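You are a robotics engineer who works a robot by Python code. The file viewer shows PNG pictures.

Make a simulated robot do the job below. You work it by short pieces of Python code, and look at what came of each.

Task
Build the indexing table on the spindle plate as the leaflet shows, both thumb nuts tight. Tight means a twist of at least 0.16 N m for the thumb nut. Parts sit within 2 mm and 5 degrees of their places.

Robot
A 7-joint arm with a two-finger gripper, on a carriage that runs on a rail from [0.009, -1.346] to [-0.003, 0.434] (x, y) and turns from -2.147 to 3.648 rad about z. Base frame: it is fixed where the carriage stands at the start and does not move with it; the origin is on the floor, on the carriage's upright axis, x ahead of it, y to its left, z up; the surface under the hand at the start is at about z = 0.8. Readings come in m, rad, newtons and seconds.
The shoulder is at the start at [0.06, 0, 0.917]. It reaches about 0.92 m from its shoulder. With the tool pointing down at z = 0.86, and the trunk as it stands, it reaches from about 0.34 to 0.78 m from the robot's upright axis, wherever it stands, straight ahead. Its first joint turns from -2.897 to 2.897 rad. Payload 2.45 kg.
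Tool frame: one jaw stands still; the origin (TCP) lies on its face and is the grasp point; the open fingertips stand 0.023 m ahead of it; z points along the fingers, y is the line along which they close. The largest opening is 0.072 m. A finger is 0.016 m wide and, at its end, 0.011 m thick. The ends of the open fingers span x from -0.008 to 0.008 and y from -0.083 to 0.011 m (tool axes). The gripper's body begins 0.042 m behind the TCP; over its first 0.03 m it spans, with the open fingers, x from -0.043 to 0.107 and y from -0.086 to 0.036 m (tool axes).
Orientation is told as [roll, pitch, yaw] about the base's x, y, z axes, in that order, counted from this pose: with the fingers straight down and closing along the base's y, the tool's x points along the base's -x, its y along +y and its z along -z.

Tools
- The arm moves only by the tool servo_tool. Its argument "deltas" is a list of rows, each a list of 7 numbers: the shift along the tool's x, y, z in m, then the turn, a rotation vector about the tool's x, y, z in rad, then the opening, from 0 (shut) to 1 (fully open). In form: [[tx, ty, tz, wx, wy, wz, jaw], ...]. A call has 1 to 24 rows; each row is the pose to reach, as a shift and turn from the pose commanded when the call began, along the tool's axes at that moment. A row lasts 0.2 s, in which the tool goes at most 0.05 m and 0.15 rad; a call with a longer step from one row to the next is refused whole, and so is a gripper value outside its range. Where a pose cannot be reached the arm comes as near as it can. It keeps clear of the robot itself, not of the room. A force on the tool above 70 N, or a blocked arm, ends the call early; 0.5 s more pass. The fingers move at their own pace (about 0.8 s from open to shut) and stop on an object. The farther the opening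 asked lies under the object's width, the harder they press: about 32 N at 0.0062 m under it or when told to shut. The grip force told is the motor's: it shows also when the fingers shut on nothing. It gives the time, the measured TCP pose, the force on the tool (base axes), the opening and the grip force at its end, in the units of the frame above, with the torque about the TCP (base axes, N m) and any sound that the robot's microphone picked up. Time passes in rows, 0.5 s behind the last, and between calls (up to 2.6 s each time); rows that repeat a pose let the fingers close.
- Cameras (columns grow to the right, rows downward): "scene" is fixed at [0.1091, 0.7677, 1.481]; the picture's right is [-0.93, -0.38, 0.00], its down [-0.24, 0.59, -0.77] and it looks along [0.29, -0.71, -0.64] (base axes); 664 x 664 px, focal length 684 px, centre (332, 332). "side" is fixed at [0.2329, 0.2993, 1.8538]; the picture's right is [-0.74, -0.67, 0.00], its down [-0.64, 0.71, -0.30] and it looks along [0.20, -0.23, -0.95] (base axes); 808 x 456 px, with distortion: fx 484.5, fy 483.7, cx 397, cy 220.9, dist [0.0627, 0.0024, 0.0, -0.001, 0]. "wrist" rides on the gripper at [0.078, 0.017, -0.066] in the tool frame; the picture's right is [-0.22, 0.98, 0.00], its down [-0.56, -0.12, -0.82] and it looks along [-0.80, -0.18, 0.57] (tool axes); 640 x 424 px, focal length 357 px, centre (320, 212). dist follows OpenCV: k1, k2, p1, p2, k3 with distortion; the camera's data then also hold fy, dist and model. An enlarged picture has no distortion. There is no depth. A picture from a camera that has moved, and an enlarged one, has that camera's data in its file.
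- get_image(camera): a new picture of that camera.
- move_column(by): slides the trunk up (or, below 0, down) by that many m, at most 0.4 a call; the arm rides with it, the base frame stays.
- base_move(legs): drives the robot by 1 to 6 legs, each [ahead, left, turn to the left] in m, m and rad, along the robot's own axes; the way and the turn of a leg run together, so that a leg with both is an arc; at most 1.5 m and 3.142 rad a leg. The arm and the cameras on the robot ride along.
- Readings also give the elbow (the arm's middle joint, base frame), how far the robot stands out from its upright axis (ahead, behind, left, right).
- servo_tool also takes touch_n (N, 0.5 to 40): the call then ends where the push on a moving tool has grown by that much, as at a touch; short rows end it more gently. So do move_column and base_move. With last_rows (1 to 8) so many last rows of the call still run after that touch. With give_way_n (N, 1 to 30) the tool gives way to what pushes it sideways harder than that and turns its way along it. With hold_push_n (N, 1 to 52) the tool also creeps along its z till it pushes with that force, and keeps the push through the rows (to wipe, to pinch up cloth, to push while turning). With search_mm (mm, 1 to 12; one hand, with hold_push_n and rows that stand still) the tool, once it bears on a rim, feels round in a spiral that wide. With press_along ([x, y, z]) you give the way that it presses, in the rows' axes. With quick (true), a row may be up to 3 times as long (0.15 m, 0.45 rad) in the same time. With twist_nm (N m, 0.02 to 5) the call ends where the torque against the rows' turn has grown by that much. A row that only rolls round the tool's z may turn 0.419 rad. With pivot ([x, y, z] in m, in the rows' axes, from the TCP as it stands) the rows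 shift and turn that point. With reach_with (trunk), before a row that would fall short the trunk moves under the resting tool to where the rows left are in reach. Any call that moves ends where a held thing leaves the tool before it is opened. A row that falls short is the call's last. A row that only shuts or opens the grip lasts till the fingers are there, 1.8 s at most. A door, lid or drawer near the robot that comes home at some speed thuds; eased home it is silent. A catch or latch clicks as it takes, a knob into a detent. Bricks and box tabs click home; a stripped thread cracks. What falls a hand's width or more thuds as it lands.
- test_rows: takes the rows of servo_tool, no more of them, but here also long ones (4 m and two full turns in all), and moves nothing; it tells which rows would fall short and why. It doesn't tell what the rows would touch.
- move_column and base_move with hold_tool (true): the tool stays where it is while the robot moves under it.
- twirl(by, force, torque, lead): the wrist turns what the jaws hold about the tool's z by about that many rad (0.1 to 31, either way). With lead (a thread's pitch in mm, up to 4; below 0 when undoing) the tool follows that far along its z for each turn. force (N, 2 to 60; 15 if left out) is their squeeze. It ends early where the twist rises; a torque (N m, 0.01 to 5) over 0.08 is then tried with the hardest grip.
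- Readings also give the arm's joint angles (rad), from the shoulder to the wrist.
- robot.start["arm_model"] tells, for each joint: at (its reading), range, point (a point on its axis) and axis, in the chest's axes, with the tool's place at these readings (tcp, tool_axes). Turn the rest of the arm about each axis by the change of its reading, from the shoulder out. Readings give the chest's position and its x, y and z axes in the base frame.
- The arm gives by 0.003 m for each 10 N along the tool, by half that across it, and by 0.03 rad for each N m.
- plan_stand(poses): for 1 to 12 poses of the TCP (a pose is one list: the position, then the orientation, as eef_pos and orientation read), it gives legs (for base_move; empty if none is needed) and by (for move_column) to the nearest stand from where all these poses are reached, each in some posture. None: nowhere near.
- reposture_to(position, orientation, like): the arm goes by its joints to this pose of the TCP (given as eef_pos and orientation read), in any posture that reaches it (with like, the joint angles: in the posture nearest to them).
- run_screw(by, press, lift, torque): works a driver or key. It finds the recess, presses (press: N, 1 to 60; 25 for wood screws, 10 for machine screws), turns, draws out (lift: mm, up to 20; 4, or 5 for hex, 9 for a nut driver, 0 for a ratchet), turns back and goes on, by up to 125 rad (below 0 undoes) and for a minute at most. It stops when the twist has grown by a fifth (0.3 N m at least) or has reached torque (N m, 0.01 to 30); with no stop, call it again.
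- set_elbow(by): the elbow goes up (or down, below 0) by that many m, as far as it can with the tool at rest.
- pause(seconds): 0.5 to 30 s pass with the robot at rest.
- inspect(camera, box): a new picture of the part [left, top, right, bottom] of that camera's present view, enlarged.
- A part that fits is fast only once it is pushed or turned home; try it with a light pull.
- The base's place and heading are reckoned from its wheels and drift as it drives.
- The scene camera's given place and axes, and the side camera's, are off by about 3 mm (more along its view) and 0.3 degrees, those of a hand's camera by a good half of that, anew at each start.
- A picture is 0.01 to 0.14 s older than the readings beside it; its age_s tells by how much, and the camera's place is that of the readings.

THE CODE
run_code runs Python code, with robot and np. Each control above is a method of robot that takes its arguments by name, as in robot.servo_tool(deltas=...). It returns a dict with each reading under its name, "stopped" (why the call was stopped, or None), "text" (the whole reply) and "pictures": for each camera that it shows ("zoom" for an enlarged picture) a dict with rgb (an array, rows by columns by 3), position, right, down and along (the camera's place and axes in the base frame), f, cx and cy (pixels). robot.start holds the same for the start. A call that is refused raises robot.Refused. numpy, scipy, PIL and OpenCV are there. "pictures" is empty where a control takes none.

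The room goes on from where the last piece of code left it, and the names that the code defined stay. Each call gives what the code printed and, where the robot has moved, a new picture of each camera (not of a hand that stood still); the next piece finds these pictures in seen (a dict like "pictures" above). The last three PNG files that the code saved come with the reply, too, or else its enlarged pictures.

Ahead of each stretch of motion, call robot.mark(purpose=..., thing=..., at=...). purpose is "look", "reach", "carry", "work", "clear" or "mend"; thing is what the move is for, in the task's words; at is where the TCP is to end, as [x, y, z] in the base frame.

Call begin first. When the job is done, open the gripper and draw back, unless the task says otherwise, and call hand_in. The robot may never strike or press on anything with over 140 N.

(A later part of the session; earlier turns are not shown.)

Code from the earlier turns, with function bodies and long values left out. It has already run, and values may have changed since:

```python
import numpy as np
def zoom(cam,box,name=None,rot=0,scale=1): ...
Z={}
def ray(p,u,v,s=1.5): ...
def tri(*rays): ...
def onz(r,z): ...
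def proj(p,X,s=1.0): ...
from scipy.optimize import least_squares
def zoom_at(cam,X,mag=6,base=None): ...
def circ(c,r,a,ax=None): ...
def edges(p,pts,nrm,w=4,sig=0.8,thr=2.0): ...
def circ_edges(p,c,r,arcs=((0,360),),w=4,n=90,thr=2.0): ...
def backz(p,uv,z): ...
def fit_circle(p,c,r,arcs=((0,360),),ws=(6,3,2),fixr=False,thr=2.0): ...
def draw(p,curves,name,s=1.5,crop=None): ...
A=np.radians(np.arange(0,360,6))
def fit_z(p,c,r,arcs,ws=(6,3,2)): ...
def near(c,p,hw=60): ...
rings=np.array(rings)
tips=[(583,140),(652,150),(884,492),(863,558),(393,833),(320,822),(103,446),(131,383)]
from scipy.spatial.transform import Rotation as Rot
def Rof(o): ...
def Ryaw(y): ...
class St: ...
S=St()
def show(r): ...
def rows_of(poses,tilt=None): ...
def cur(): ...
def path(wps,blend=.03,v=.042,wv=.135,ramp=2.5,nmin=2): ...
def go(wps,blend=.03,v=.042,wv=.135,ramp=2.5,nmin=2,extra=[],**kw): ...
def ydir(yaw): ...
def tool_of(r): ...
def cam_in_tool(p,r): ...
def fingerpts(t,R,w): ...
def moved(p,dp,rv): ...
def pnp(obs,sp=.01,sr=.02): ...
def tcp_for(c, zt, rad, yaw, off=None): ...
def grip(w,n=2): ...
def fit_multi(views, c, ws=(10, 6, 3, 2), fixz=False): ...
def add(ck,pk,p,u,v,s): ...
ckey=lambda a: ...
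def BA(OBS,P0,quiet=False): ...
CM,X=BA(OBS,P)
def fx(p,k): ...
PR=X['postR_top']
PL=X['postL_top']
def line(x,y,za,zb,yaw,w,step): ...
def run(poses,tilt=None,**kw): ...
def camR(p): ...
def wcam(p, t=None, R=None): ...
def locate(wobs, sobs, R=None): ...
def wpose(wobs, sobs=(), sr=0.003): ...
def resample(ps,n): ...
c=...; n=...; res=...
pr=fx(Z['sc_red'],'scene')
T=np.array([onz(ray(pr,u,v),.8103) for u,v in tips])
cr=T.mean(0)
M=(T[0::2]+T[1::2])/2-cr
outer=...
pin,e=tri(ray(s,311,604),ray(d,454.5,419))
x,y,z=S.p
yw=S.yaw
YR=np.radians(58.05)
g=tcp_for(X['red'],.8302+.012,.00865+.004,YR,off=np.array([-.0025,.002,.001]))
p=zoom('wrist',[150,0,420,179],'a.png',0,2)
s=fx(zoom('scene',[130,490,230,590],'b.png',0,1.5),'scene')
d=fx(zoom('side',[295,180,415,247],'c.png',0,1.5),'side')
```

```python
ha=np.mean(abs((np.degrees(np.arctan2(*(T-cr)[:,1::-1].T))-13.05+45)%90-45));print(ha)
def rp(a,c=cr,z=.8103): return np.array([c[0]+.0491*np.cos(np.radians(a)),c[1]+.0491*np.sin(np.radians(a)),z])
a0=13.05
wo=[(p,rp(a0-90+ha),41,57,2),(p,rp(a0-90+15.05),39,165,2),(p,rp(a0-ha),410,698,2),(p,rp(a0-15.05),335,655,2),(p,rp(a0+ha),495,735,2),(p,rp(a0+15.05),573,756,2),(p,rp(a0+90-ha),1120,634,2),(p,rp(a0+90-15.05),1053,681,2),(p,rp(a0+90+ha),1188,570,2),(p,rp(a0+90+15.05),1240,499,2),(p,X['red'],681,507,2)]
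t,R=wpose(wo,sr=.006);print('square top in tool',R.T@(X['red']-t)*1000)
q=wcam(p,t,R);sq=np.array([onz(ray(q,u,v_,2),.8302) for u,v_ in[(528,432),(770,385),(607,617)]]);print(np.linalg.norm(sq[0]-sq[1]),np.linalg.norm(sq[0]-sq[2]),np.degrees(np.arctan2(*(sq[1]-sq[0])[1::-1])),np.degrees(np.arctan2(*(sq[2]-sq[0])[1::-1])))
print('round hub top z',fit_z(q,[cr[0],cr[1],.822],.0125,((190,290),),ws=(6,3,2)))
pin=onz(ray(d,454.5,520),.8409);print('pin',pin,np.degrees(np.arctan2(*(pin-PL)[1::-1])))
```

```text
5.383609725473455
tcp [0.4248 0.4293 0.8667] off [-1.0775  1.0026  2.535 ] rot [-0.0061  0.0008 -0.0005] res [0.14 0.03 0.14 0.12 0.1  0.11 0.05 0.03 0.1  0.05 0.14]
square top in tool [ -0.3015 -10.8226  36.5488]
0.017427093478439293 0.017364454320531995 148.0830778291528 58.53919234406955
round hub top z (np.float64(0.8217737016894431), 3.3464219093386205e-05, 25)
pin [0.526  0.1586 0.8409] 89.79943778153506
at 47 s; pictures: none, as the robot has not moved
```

```python
g=S.p+S.R@np.array([-.0003,-.0008,.0203])
r=go([[g[0],g[1],g[2]+.011,YR,.030],[*g,YR,.028]],blend=.005,v=.014,ramp=1.5,extra=[[*g,YR,.010]]*2)
if r['stopped'] is None and .014<r['gripper_width']<.019:
    YP=np.radians(90.42)
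    h=tcp_for(PR,0,.0084,YP,off=np.array([-.0012,.0038,.003]));h[2]=.934;print(h)
    robot.mark(purpose='carry',thing='red wheel',at=[h[0],h[1],.873])
    r=go([[g[0],g[1],.93,YR,.01],[.49,.2,.958,1.38,.01],[h[0],h[1],.958,YP,.01],[*h,YP,.01]],blend=.05,v=.036,ramp=3)
```

```text
rows 5
t 48.5 stop None | pos [0.4273, 0.4283, 0.8436] ori [-0.004, 0.0, 1.015] F [-0.1, -0.3, 0.4] M [-0.01, -0.05, 0.01] w 0.0172 g 23.6
   cmd [0.4267 0.4281 0.8439] 1.0132 meas-cmd mm [ 0.6  0.2 -0.3] q [-0.679, 0.717, 0.288, 1.566, -0.527, 1.044, -0.237]
[0.5192 0.0364 0.934 ]
rows 17
t 52.4 stop None | pos [0.5191, 0.0378, 0.9345] ori [-0.001, -0.001, 1.579] F [-0.2, -0.1, -1.3] M [0.01, 0.0, 0.01] w 0.0172 g 24.5
   cmd [0.5192 0.0364 0.934 ] 1.5781 meas-cmd mm [-0.1  1.4  0.5] q [0.18, 0.379, 0.335, 1.861, -0.445, 1.086, -1.644]
at 52 s; pictures: scene, wrist, side
```

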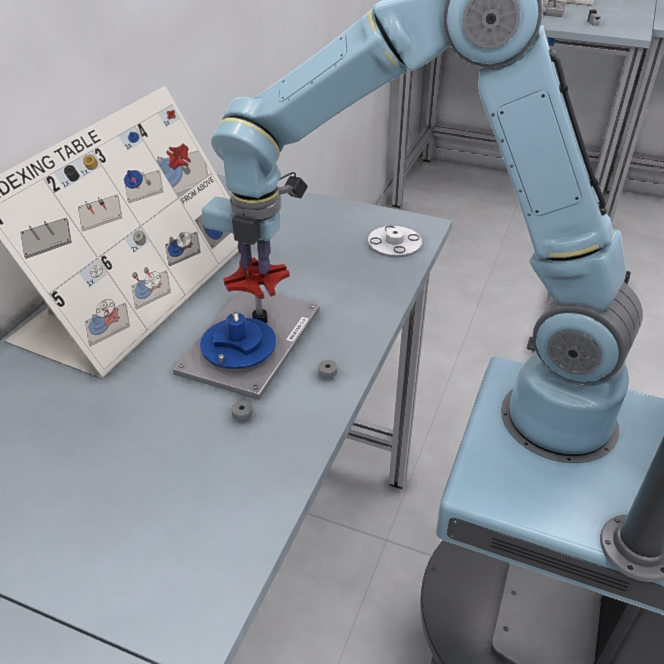

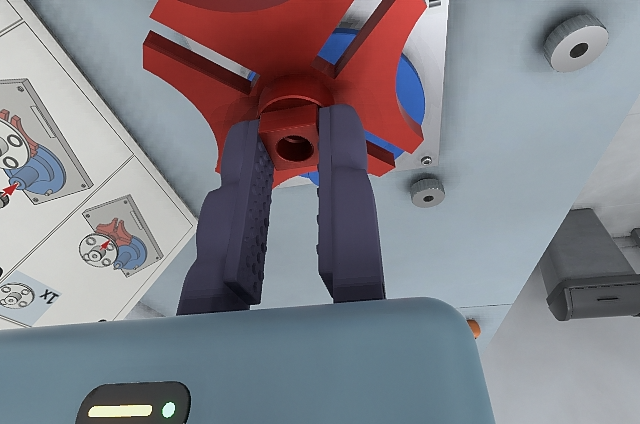

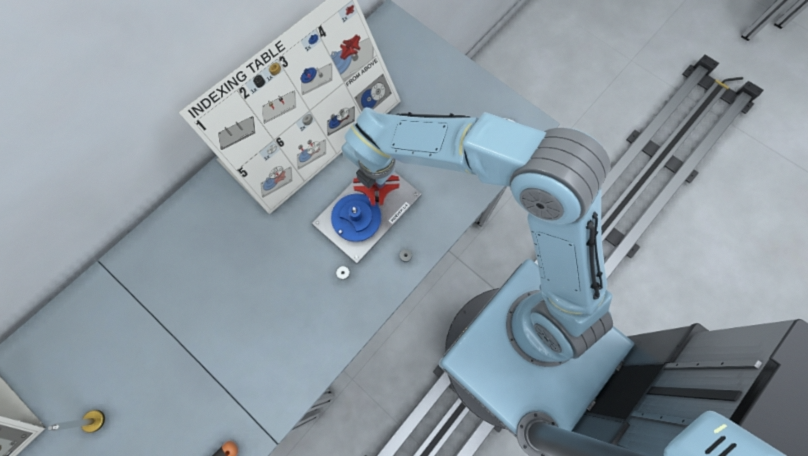

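```python
s=fx(zoom('scene',[212,240,302,330],'a.png',0,1.5),'scene')
d=fx(zoom('side',[325,160,425,216],'b.png',0,1.5),'side')
p=zoom('wrist',[130,0,460,218],'c.png',0,2)
```

```text
at 52 s; pictures: a.png, b.png, c.png
```

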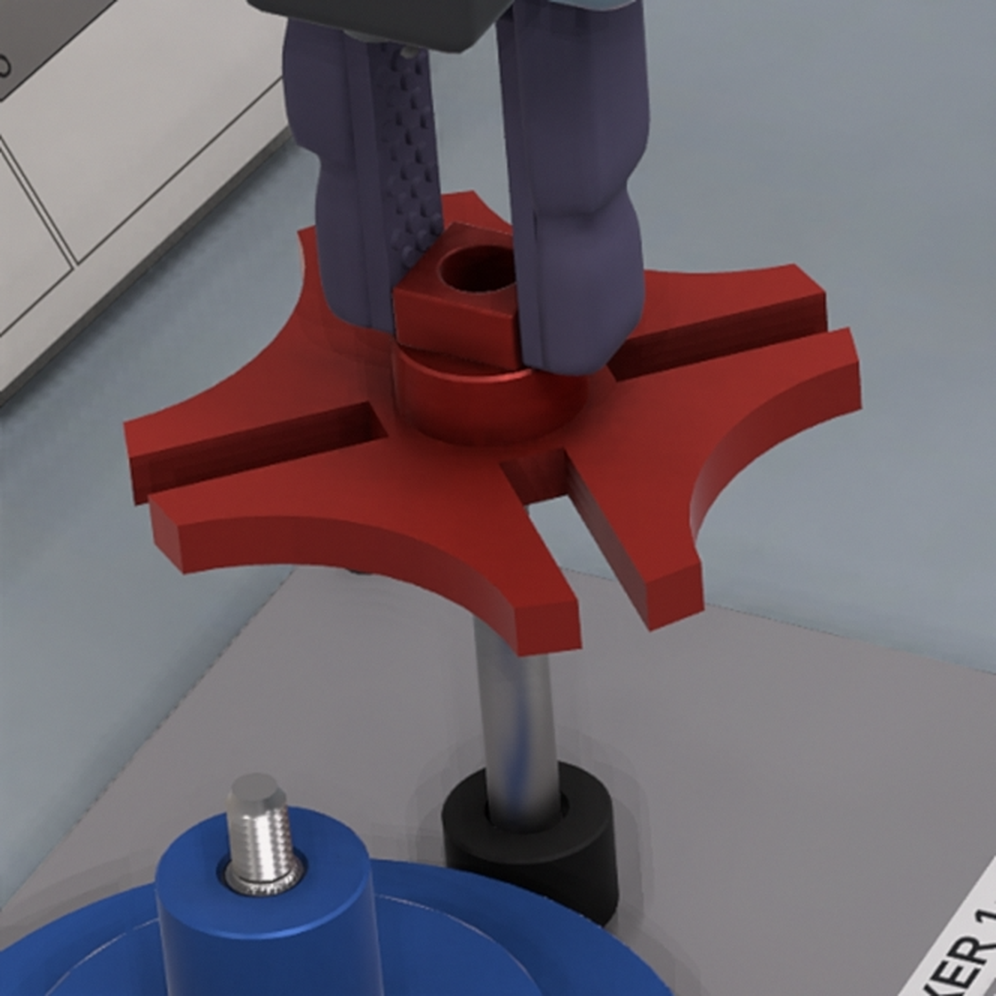

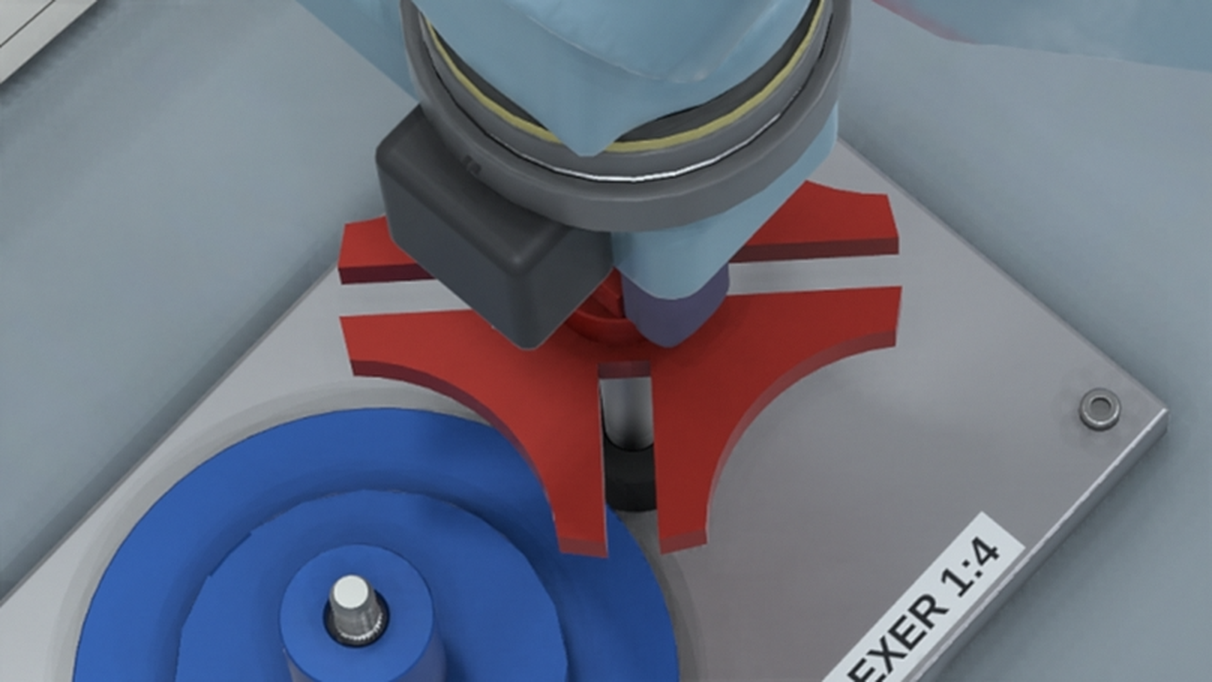

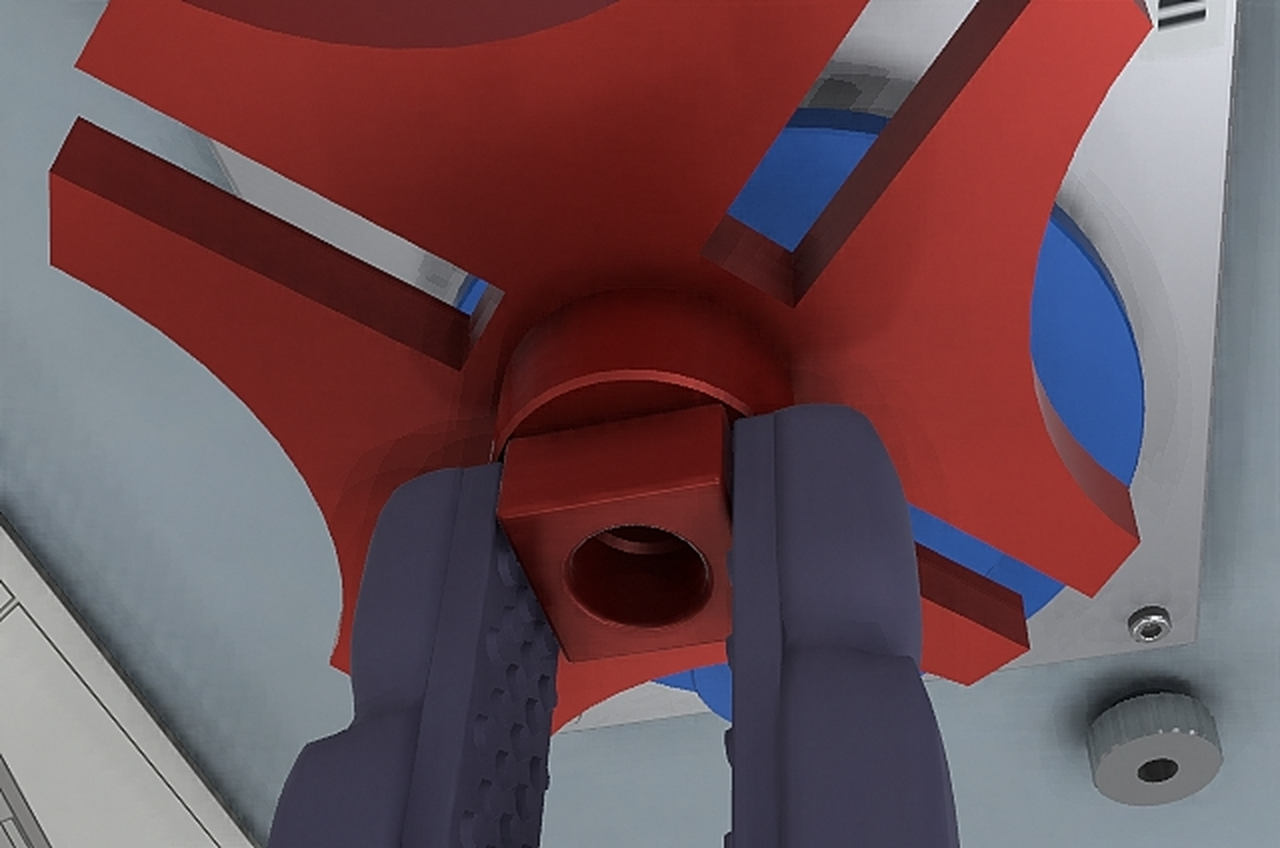

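```python
def fit_red(obs,c0):
    def f(v):
        Rm=Rot.from_rotvec(v[3:]).as_matrix();e=[]
        for p_,a,u,v_ in obs:
            Xw=v[:3]+Rm@rp(a,[0,0],0);o,dd=ray(p_,u,v_,1.5);y=Xw-o;e+=list(y-dd*(y@dd))
        return np.array(e)*1000
    s_=least_squares(f,np.r_[c0,0,0,0],x_scale=1e-3);print('c',s_.x[:3],'offset mm',(s_.x[:3]-PR)*1000,'rot deg',np.degrees(s_.x[3:]),np.round(np.linalg.norm(s_.fun.reshape(-1,3),axis=1),2));return s_.x
o_=15.05
obs=[(s,45-ha,129,456),(s,45-o_,124,422),(s,45+ha,148,494),(s,45+o_,179,526),(s,135-o_,514,607),(s,135-ha,577,599),(s,135+ha,647,582),(s,135+o_,700,562),(s,225-o_,856,363),(s,225-ha,850,327),(s,225+ha,824,291),(s,225+o_,794,264),(s,315-o_,474,191),(s,315+o_,298,231),
(d,45-o_,345,224),(d,45-ha,338,267),(d,45+ha,340,317),(d,45+o_,351,360),(d,135-o_,558,537),(d,135-ha,605,542),(d,135+ha,660,539),(d,135+o_,705,529),(d,225-o_,896,330),(d,225-ha,901,286),(d,225+ha,898,237),(d,225+o_,887,195)]
v=fit_red(obs,[PR[0],PR[1],.9])
```

```text
c [0.5263 0.0397 0.9022] offset mm [-0.1227 -0.549  16.2218] rot deg [0.009  0.2737 0.2964] [0.17 0.07 0.2  0.18 0.14 0.18 0.13 0.25 0.57 0.13 0.3  0.15 0.04 0.11 0.08 0.12 0.17 0.35 0.17 0.02 0.24 0.16 0.12 0.04 0.03 0.13]
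at 52 s; pictures: none, as the robot has not moved
```

```python
x,y=S.p[0]+.0001,S.p[1]+.0005;z0=S.p[2];YP=S.yaw+.002
ps=[[x,y,z0-.003,YP,.01]]+line(x,y,z0-.003,z0-.052,YP,.01,.005)+line(x,y,z0-.052,z0-.067,YP,.01,.0025)
r=run(ps,touch_n=8);print(z0-S.p[2])
```

```text
t 56.7 stop stopped in row 18: the force on the tool changed by as much as was asked; the commanded pose now lies on the row's line, as far along as the tool got | pos [0.5189, 0.0368, 0.8712] ori [0.0, 0.001, 1.576] F [-0.1, 0.6, -0.1] M [0.04, 0.01, 0.01] w 0.0172 g 23.8
   cmd [0.5193 0.0369 0.8712] 1.5801 meas-cmd mm [-0.4 -0.1  0. ] q [0.157, 0.469, 0.312, 1.941, -0.436, 0.887, -1.538]
0.06280000000000008
at 57 s; pictures: scene, wrist, side
```

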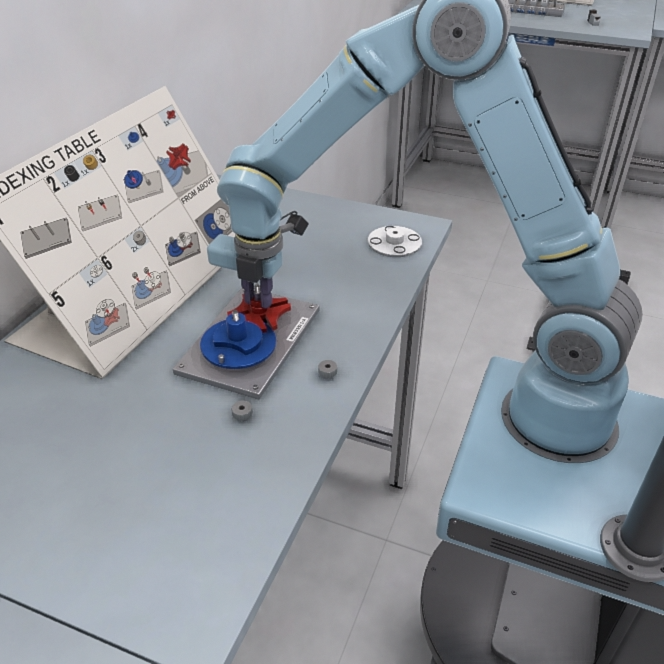

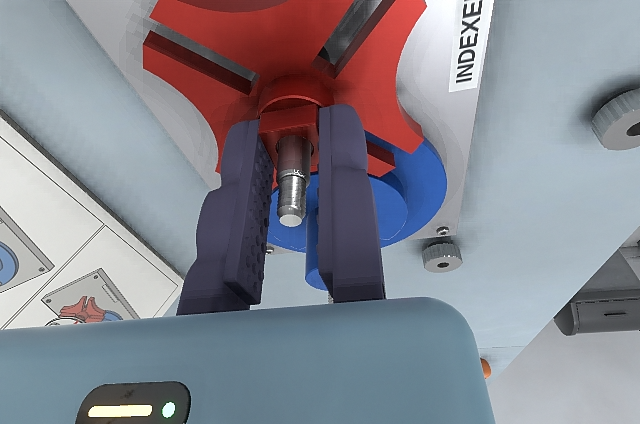

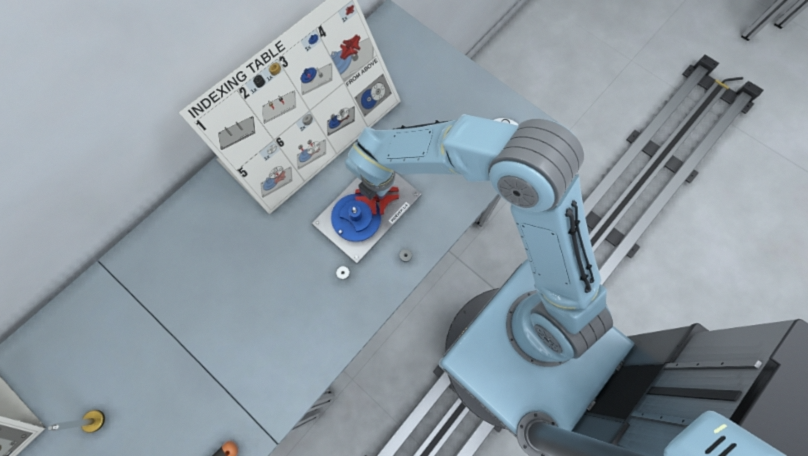

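```python
s=fx(zoom('scene',[205,275,305,375],'a.png',0,1.5),'scene')
pw=fx(zoom('scene',[360,206,430,276]),'scene')
RG=[]
for c0 in rings:
    c_,res,n=fit_multi([(pw,0,.0111,((0,20),(180,360))),(pw,-.0018,.0111,((40,160),))],[c0[0]-.0003,c0[1],.8117],ws=(8,5,3,2),fixz=True);RG.append(c_);print(c_,res,n)
RG=np.array(RG)
cw,res,n=fit_multi([(pw,0,.0495,((-30,20),(190,270))),(pw,-.0057,.0495,((40,170),))],[.4096,-.275,.8098],ws=(8,5,3,2),fixz=True);print(cw,res,n)
print(np.degrees(np.arctan2(*(RG-cw)[:,1::-1].T))%90,np.hypot(*(RG-cw)[:,:2].T), np.degrees(np.arctan2(*(RG[2]-RG[1])[1::-1])))
hz=fit_z(pw,[cw[0],cw[1],.825],.0168,((0,360),));print(hz)
draw(pw,[circ(c_,.0111,A) for c_ in RG]+[circ(cw,.0495,A),circ(cw-[0,0,.0057],.0495,A),circ([cw[0],cw[1],hz[0]],.0168,A)],'b.png',1.5)
```

```text
[ 0.3906 -0.2452  0.8117] 0.00014663489340687244 [66, 40]
[ 0.3791 -0.2944  0.8117] 0.00016084146460490674 [67, 40]
[ 0.4398 -0.2567  0.8117] 0.00014331269395056329 [66, 40]
[ 0.4283 -0.3061  0.8117] 0.0001360744142911898 [55, 15]
[ 0.409  -0.2742  0.8098] 6.574772979726917e-05 [44, 16]
[32.2589 34.0169 29.6554 31.1706] [0.0344 0.0361 0.0355 0.0373] 31.85362433056552
(np.float64(0.8253910685542992), 0.00014534054510751196, 83)
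at 57 s; pictures: a.png, b.png
```

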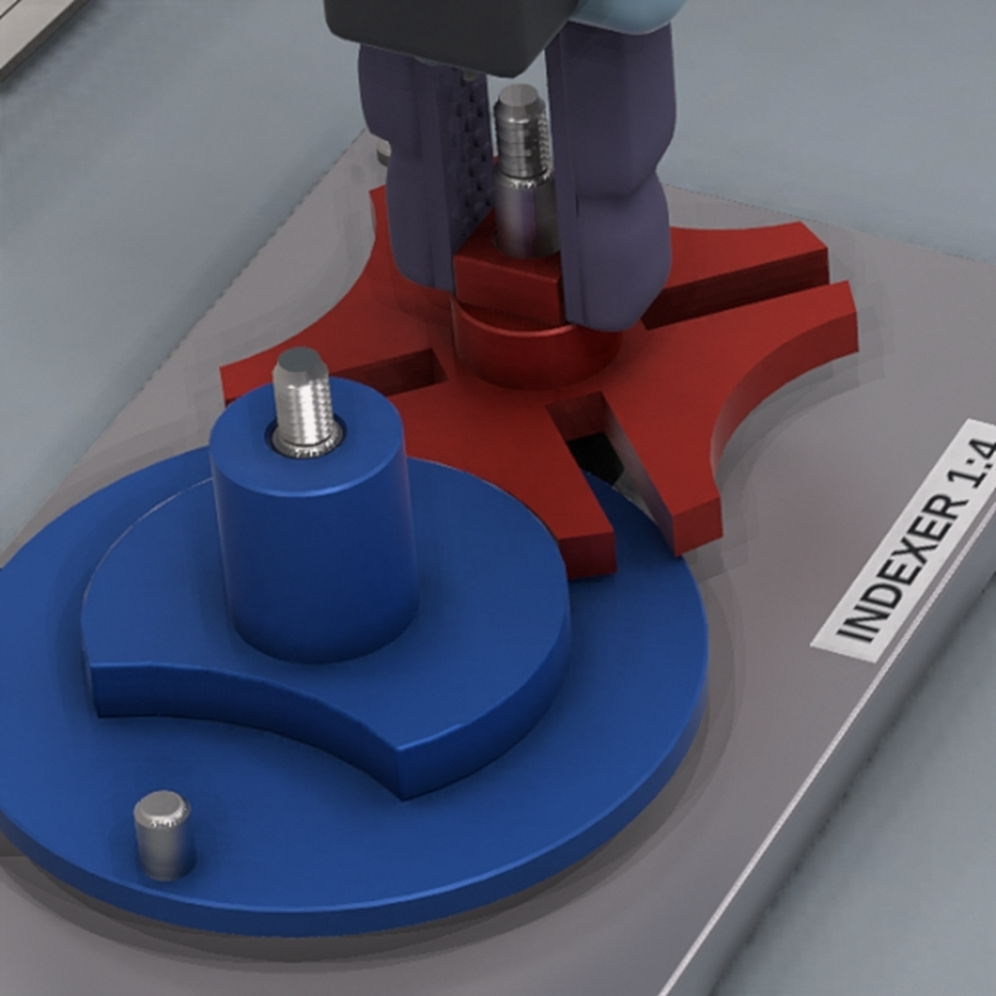

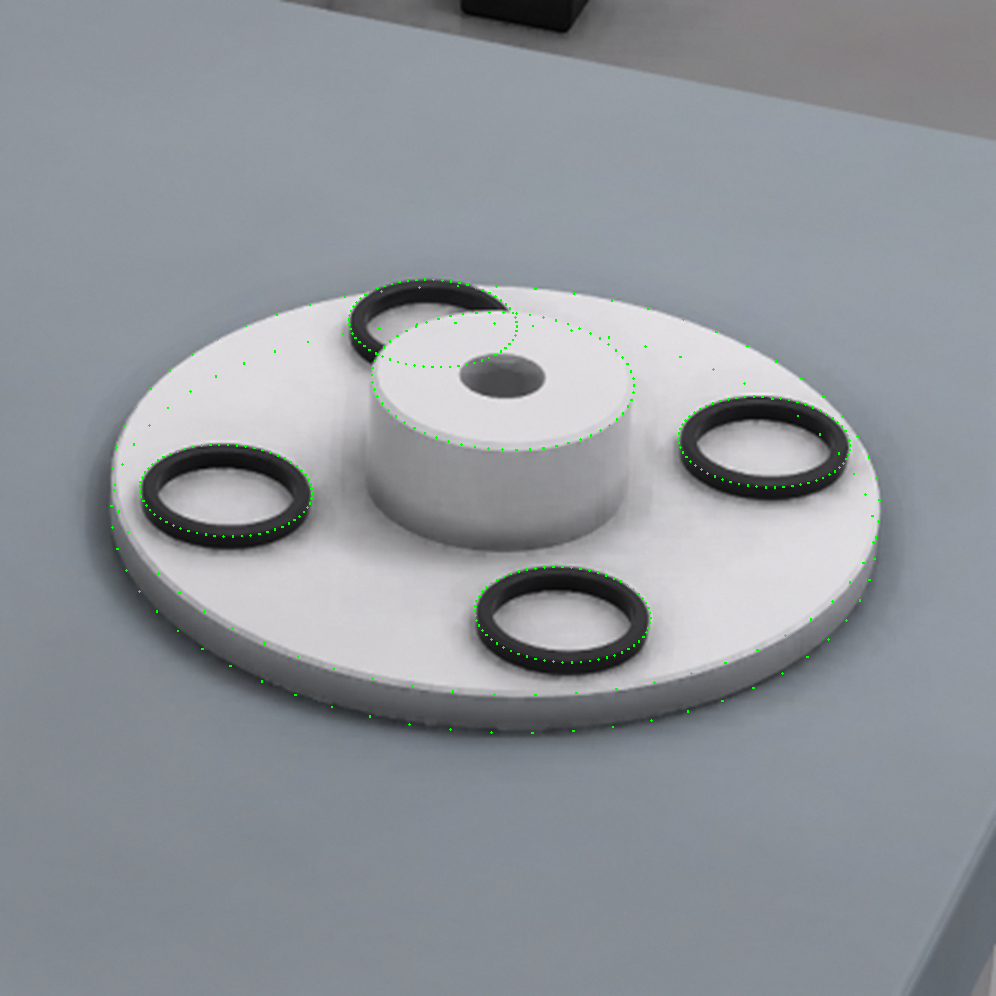

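```python
x,y,z=S.p;yw=S.yaw
robot.mark(purpose='clear',thing='red wheel',at=[x,y,.92])
r=run([[x-.0005,y,z,yw,.028],[x-.0015,y,z+.002,yw,.030]]+[[x-.002,y,z+d_,yw,.034] for d_ in(.014,.042)])
YW=np.radians(76.8);X['white']=np.array([.40945,-.2756,.8246])
g=tcp_for(X['white'],.8246+.012,.017+.004,YW,off=np.array([0,.0045,.003]));print(g)
robot.mark(purpose='reach',thing='white dial',at=[g[0],g[1],.834])
r=go([[x-.003,y-.004,.938,yw-.01,.04],[g[0]+.005,g[1]+.015,.915,YW+.01,.05],[*g,YW,.05]],blend=.035)
```

```text
t 58.1 stop None | pos [0.5173, 0.0373, 0.9137] ori [0.0, 0.001, 1.578] F [0.0, 0.7, -0.5] M [0.01, 0.02, 0.02] w 0.0345 g 0.0
   cmd [0.5173 0.0369 0.9132] 1.5801 meas-cmd mm [0.  0.4 0.5] q [0.175, 0.403, 0.332, 1.901, -0.438, 1.011, -1.606]
[ 0.389  -0.2753  0.8566]
rows 12
t 61.1 stop None | pos [0.3889, -0.275, 0.8574] ori [-0.005, -0.003, 1.341] F [-0.9, -0.8, -0.3] M [0.01, -0.01, -0.03] w 0.0503 g 0.1
   cmd [ 0.389  -0.2753  0.8566] 1.3404 meas-cmd mm [-0.1  0.3  0.8] q [0.798, 0.421, 0.124, 2.068, -0.274, 0.761, -2.162]
at 61 s; pictures: scene, wrist, side
```

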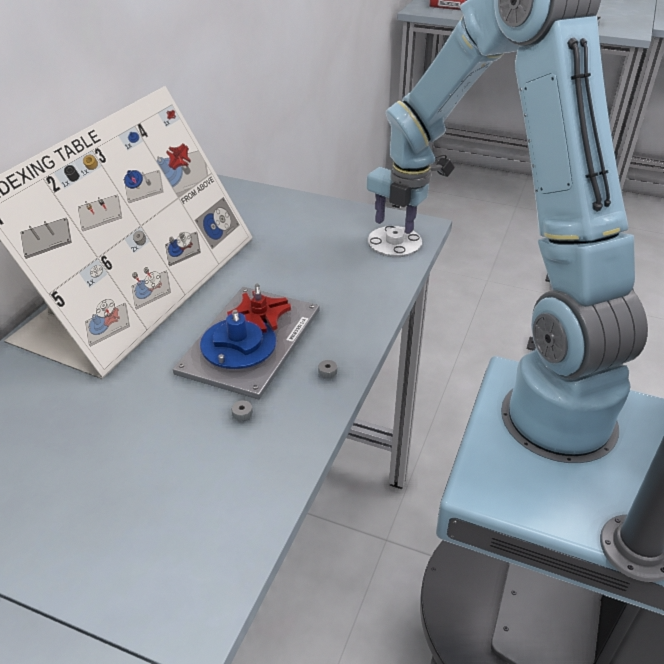

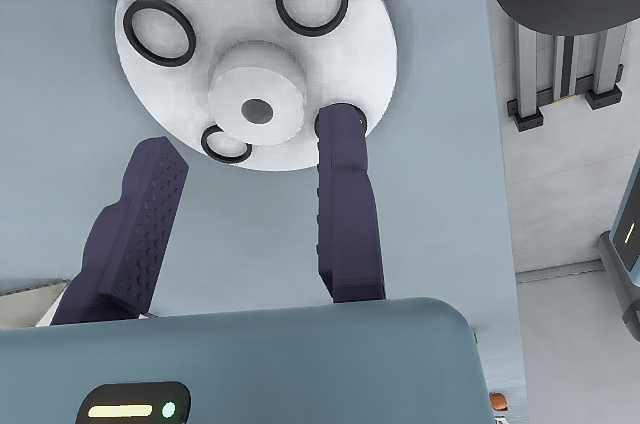

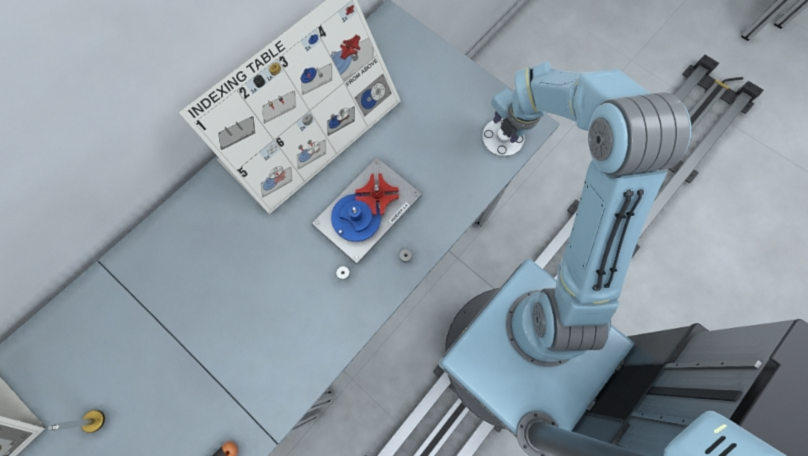

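```python
p=zoom('wrist',[110,0,400,192],'a.png',0,2)
s=fx(zoom('scene',[358,190,433,265],'b.png',0,1.5),'scene')
d=fx(zoom('side',[325,165,425,221],'c.png',0,1.5),'side')
sr_=fx(zoom('scene',[215,275,305,365]),'scene')
```

```text
at 61 s; pictures: a.png, b.png, c.png
```

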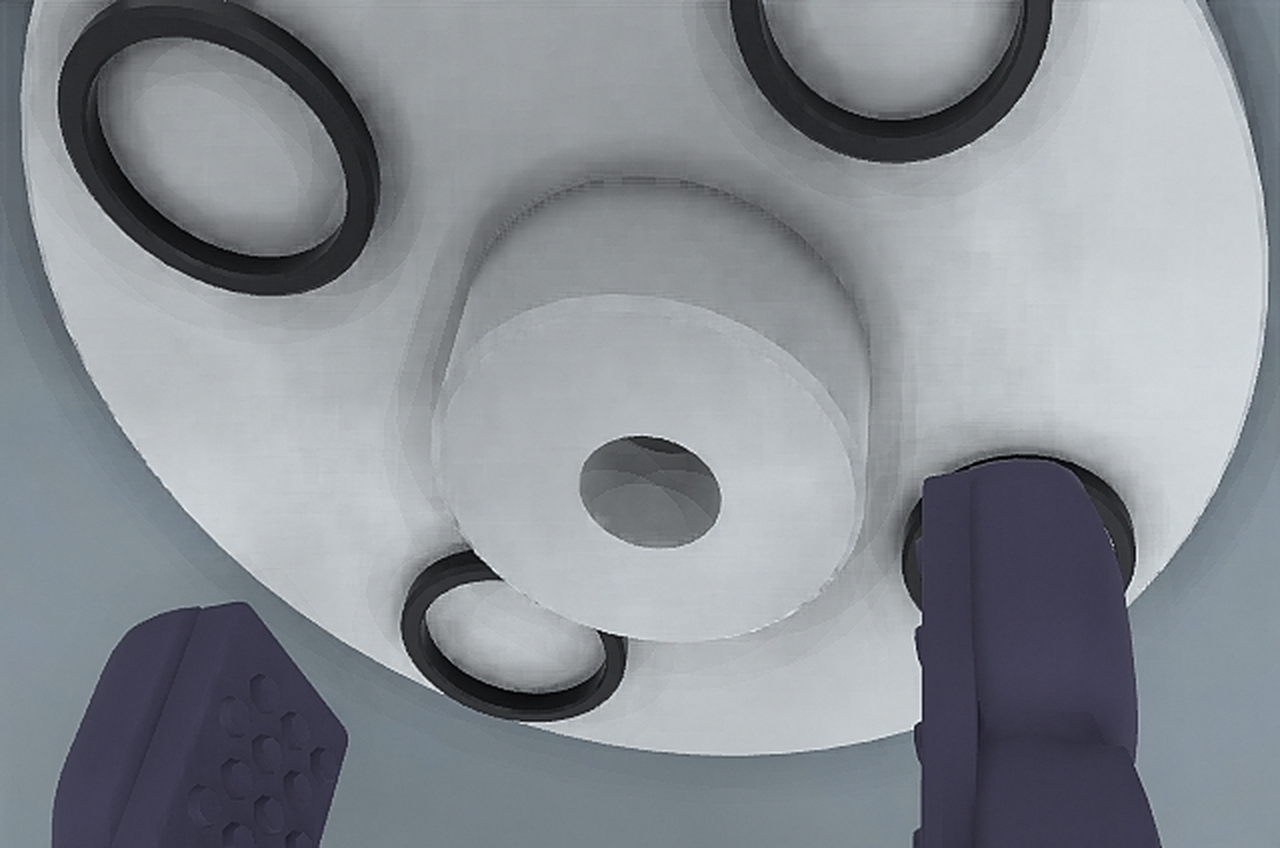

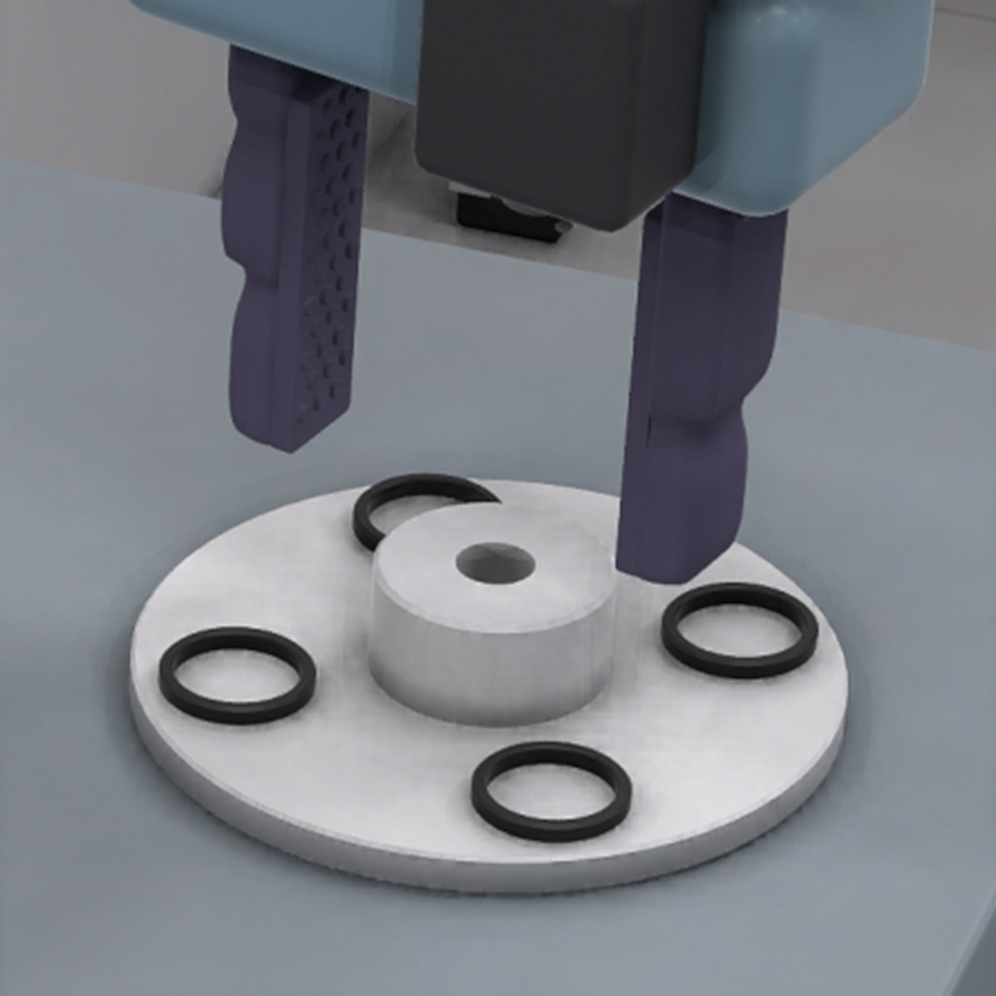

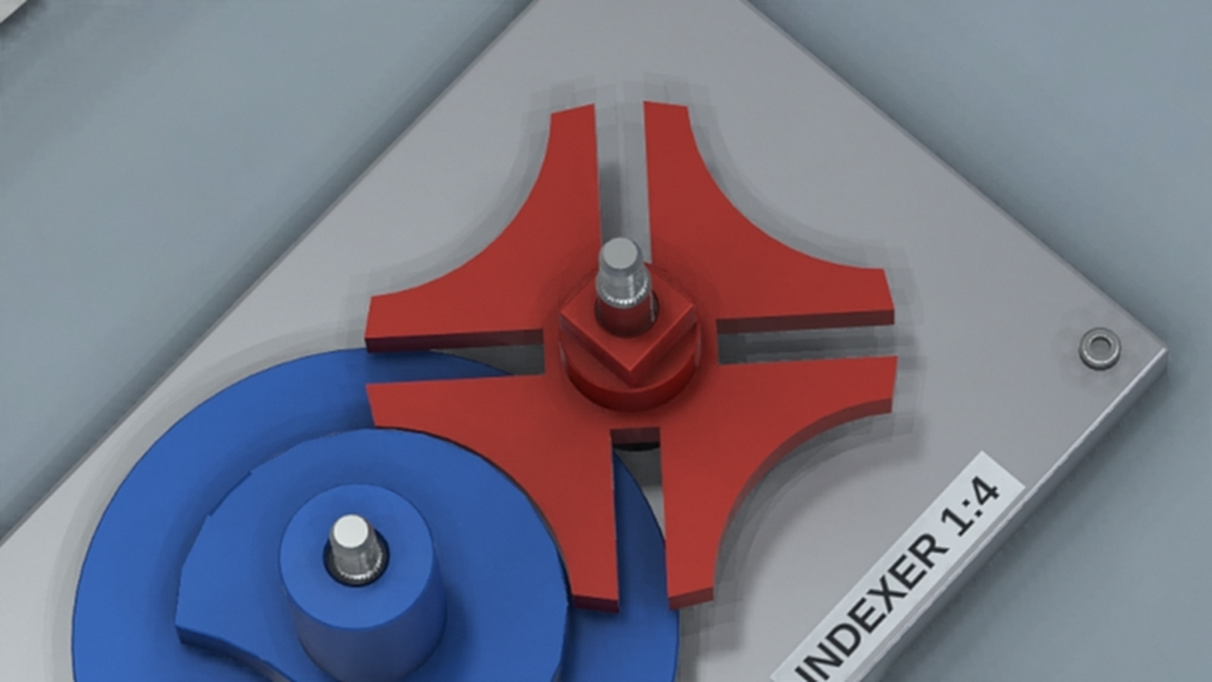

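```python
cs=[(45-o_,371,296),(45-ha,365,338),(45+ha,366,384),(45+o_,375,426),(135-o_,572,594),(135-ha,617,599),(135+ha,669,596),(135+o_,712,586),(225-o_,892,398),(225-ha,897,356),(225+ha,894,309),(225+o_,884,269),(315-o_,687,107),(315-ha,644,101),(315+ha,594,104),(315+o_,551,114)]
Q=np.array([onz(ray(d,u,v_),.8393) for a,u,v_ in cs]);cR=Q.mean(0);aR=np.mean((np.degrees(np.arctan2(*(Q-cR)[:,1::-1].T))-np.array([c_[0] for c_ in cs])+180)%360-180);print('red centre off',(cR-PR)*1000,'angle',aR)
t,R=wpose([(p,X['white'],650.5,492,2)],[(s,[-.008,.0003,.023],616,569,1.5),(s,[-.008,-.0513,.023],293,452,1.5),(s,[.008,-.0513,.023],350,409,1.5)])
q=wcam(p,t,R);print('hub in tool',R.T@(X['white']-t)*1000)
for c0,arcs in((RG[3],((0,200),)),(RG[2],((-40,100),)),(RG[1],((30,190),))):
    c_,rr,res,n=fit_circle(q,c0,.0111,arcs,ws=(8,5,3,2));print(c_,rr,res,n,np.degrees(np.arctan2(*(c_-X['white'])[1::-1]))%90,np.hypot(*(c_-X['white'])[:2]))
draw(q,[circ(c_,.0111,A) for c_ in RG]+[circ([.40945,-.2756,.809],.0495,A),circ(X['white'],.0168,A)],'a.png',2)
```

```text
red centre off [  0.0457  -0.0866 -46.6493] angle 0.28249976321593984
tcp [ 0.3871 -0.269   0.8603] off [-1.9391  6.3359  3.7363] rot [0.0006 0.0001 0.0009] res [0.03 0.08 0.21 0.29]
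hub in tool [  1.3878 -23.315   35.7295]
[ 0.4276 -0.3068  0.8117] 0.011470166487259466 7.668238266910626e-05 46 30.20743307806189 0.03609235437193331
[ 0.4393 -0.2571  0.8117] 0.010863039912355705 3.2967468606601505e-05 35 31.721824289549847 0.03513159813741975
[ 0.3788 -0.2946  0.8117] 0.010909369208128674 1.4658509610071882e-05 32 31.78541147590707 0.036004505778370346
at 61 s; pictures: a.png
```

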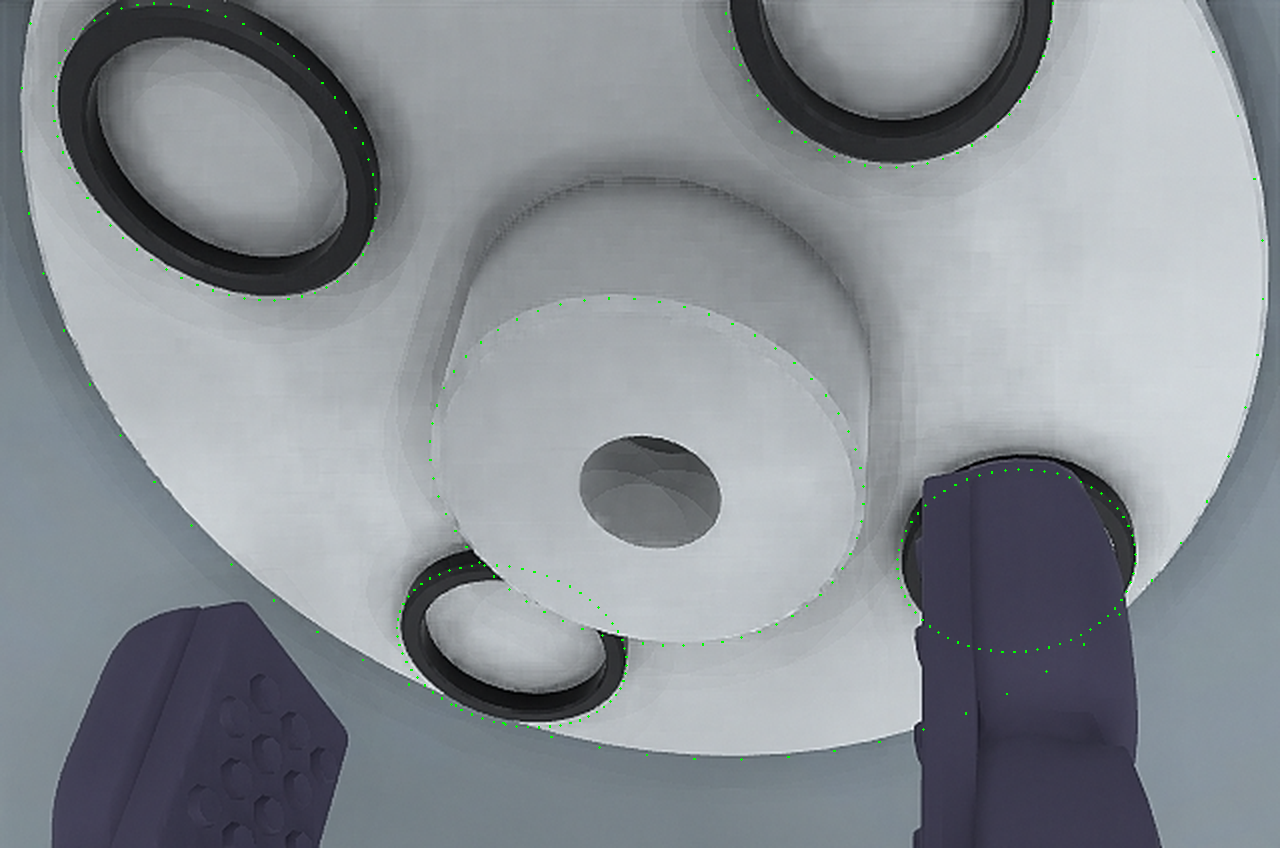

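```python
g=S.p+S.R@np.array([.0014,-.0052,.0232])
r=go([[g[0],g[1],g[2]+.013,YW,.046],[*g,YW,.044]],blend=.005,v=.014,ramp=1.5,extra=[[*g,YW,.025]]*2)
if r['stopped'] is None and .030<r['gripper_width']<.036:
    YP=np.radians(45.3)
    h=tcp_for(PR,0,.0166,YP,off=np.array([-.0012,.0035,.003]));h[2]=.9235;print(h)
    robot.mark(purpose='carry',thing='white dial',at=[h[0],h[1],.882])
    r=go([[g[0],g[1],.925,YW,.025],[h[0],h[1],.948,YP,.025],[*h,YP,.025]],blend=.05,v=.036,ramp=3)
```

```text
rows 6
t 63.3 stop None | pos [0.3935, -0.2775, 0.8342] ori [-0.005, -0.004, 1.342] F [0.1, 0.4, 0.1] M [0.0, 0.0, 0.01] w 0.0333 g 30.7
   cmd [ 0.3937 -0.2779  0.8334] 1.3404 meas-cmd mm [-0.2  0.4  0.8] q [0.791, 0.476, 0.119, 2.066, -0.269, 0.7, -2.133]
[0.5158 0.0484 0.9235]
rows 16
t 66.8 stop None | pos [0.5158, 0.0483, 0.9228] ori [-0.001, 0.004, 0.792] F [0.4, -0.3, -1.0] M [0.01, 0.0, -0.01] w 0.0333 g 30.8
   cmd [0.5158 0.0484 0.9235] 0.7906 meas-cmd mm [ 0.  -0.1 -0.7] q [0.059, 0.379, 0.211, 1.885, -0.382, 1.038, -0.864]
at 67 s; pictures: scene, wrist, side
```

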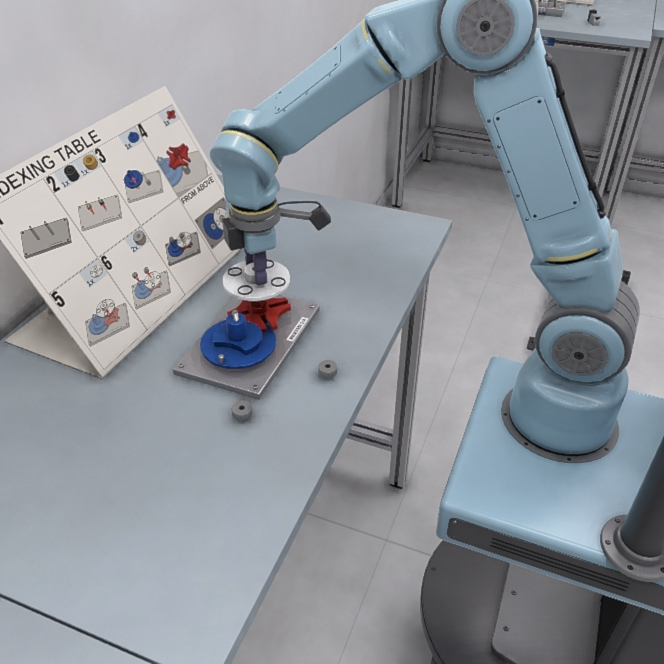

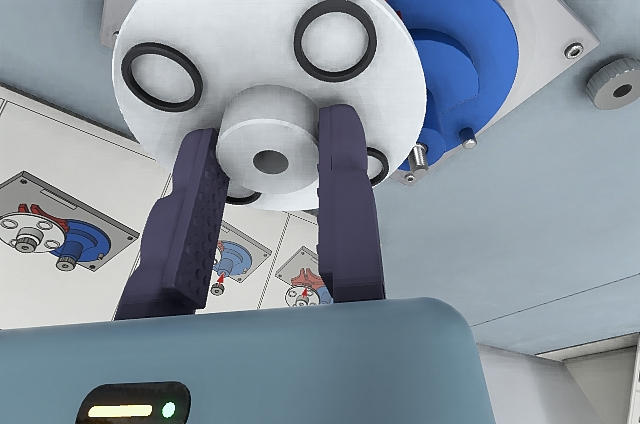

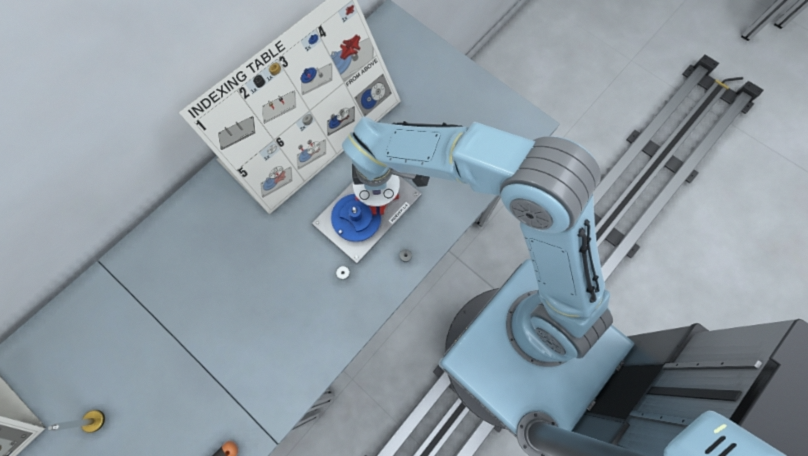

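```python
s=fx(zoom('scene',[212,238,302,328]),'scene')
d=fx(zoom('side',[325,160,425,216]),'side')
def fit_dial(views,c0,a0,ws=(10,6,3,2)):
    # views: (picture, ring index or None, dz, radius, arcs); c0 = centre of the disc's top face
    v=np.r_[c0,a0]
    def cen(v,k,dz):
        c=v[:3]+[0,0,dz]
        return c if k is None else c+.03585*np.array([np.cos(v[3]+k*np.pi/2),np.sin(v[3]+k*np.pi/2),0])
    for w in ws:
        E=[circ_edges(p_,cen(v,k,dz),r_,arcs,w if k is None else min(w,4),n=120,thr=1.5) for p_,k,dz,r_,arcs in views]
        def f(v): return np.concatenate([np.hypot(*(backz(p_,e,cen(v,k,dz)[2])[:,:2]-cen(v,k,dz)[:2]).T)-r_ for (p_,k,dz,r_,arcs),e in zip(views,E) if len(e)])
        s_=least_squares(f,v,loss='soft_l1',f_scale=1e-4,x_scale=1e-3);v=s_.x
    print('centre',v[:3],'offset mm',(v[:3]-PR)*1000,'angle',np.degrees(v[3]),'res',np.median(abs(s_.fun)),[len(e) for e in E])
    return v,[circ(cen(v,k,.0027),.011,A) for k in range(4)]+[circ(v[:3],.0495,A),circ(v[:3]-[0,0,.0055],.0495,A)]
views=[(s,None,0,.0495,((-10,30),(210,270))),(s,None,-.0055,.0495,((50,190),)),(d,None,0,.0495,((30,60),(200,240))),(d,None,-.0055,.0495,((90,190),))]
v,cv_=fit_dial(views,[PR[0],PR[1],.898],0)
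views+=[(s,k,.0027,.011,((-40,20),(210,320))) for k in(0,1,2)]+[(s,k,0,.011,((50,190),)) for k in(0,1,2)]+[(d,k,0,.011,((80,210),)) for k in(1,2)]
v,cv_=fit_dial(views,v[:3],0,ws=(4,3,2))
draw(s,cv_,'a.png',1.5);draw(d,cv_,'b.png',1.5)
```

```text
centre [0.5266 0.04   0.8982] offset mm [ 0.1679 -0.2249 12.2396] angle 0.0 res 7.696825089077014e-05 [32, 43, 12, 34]
centre [0.5271 0.0395 0.8977] offset mm [ 0.6674 -0.7025 11.7711] angle 0.4849581815629221 res 0.00011296839656194883 [32, 47, 13, 6, 45, 56, 57, 16, 10, 0, 44, 44]
at 67 s; pictures: a.png, b.png
```

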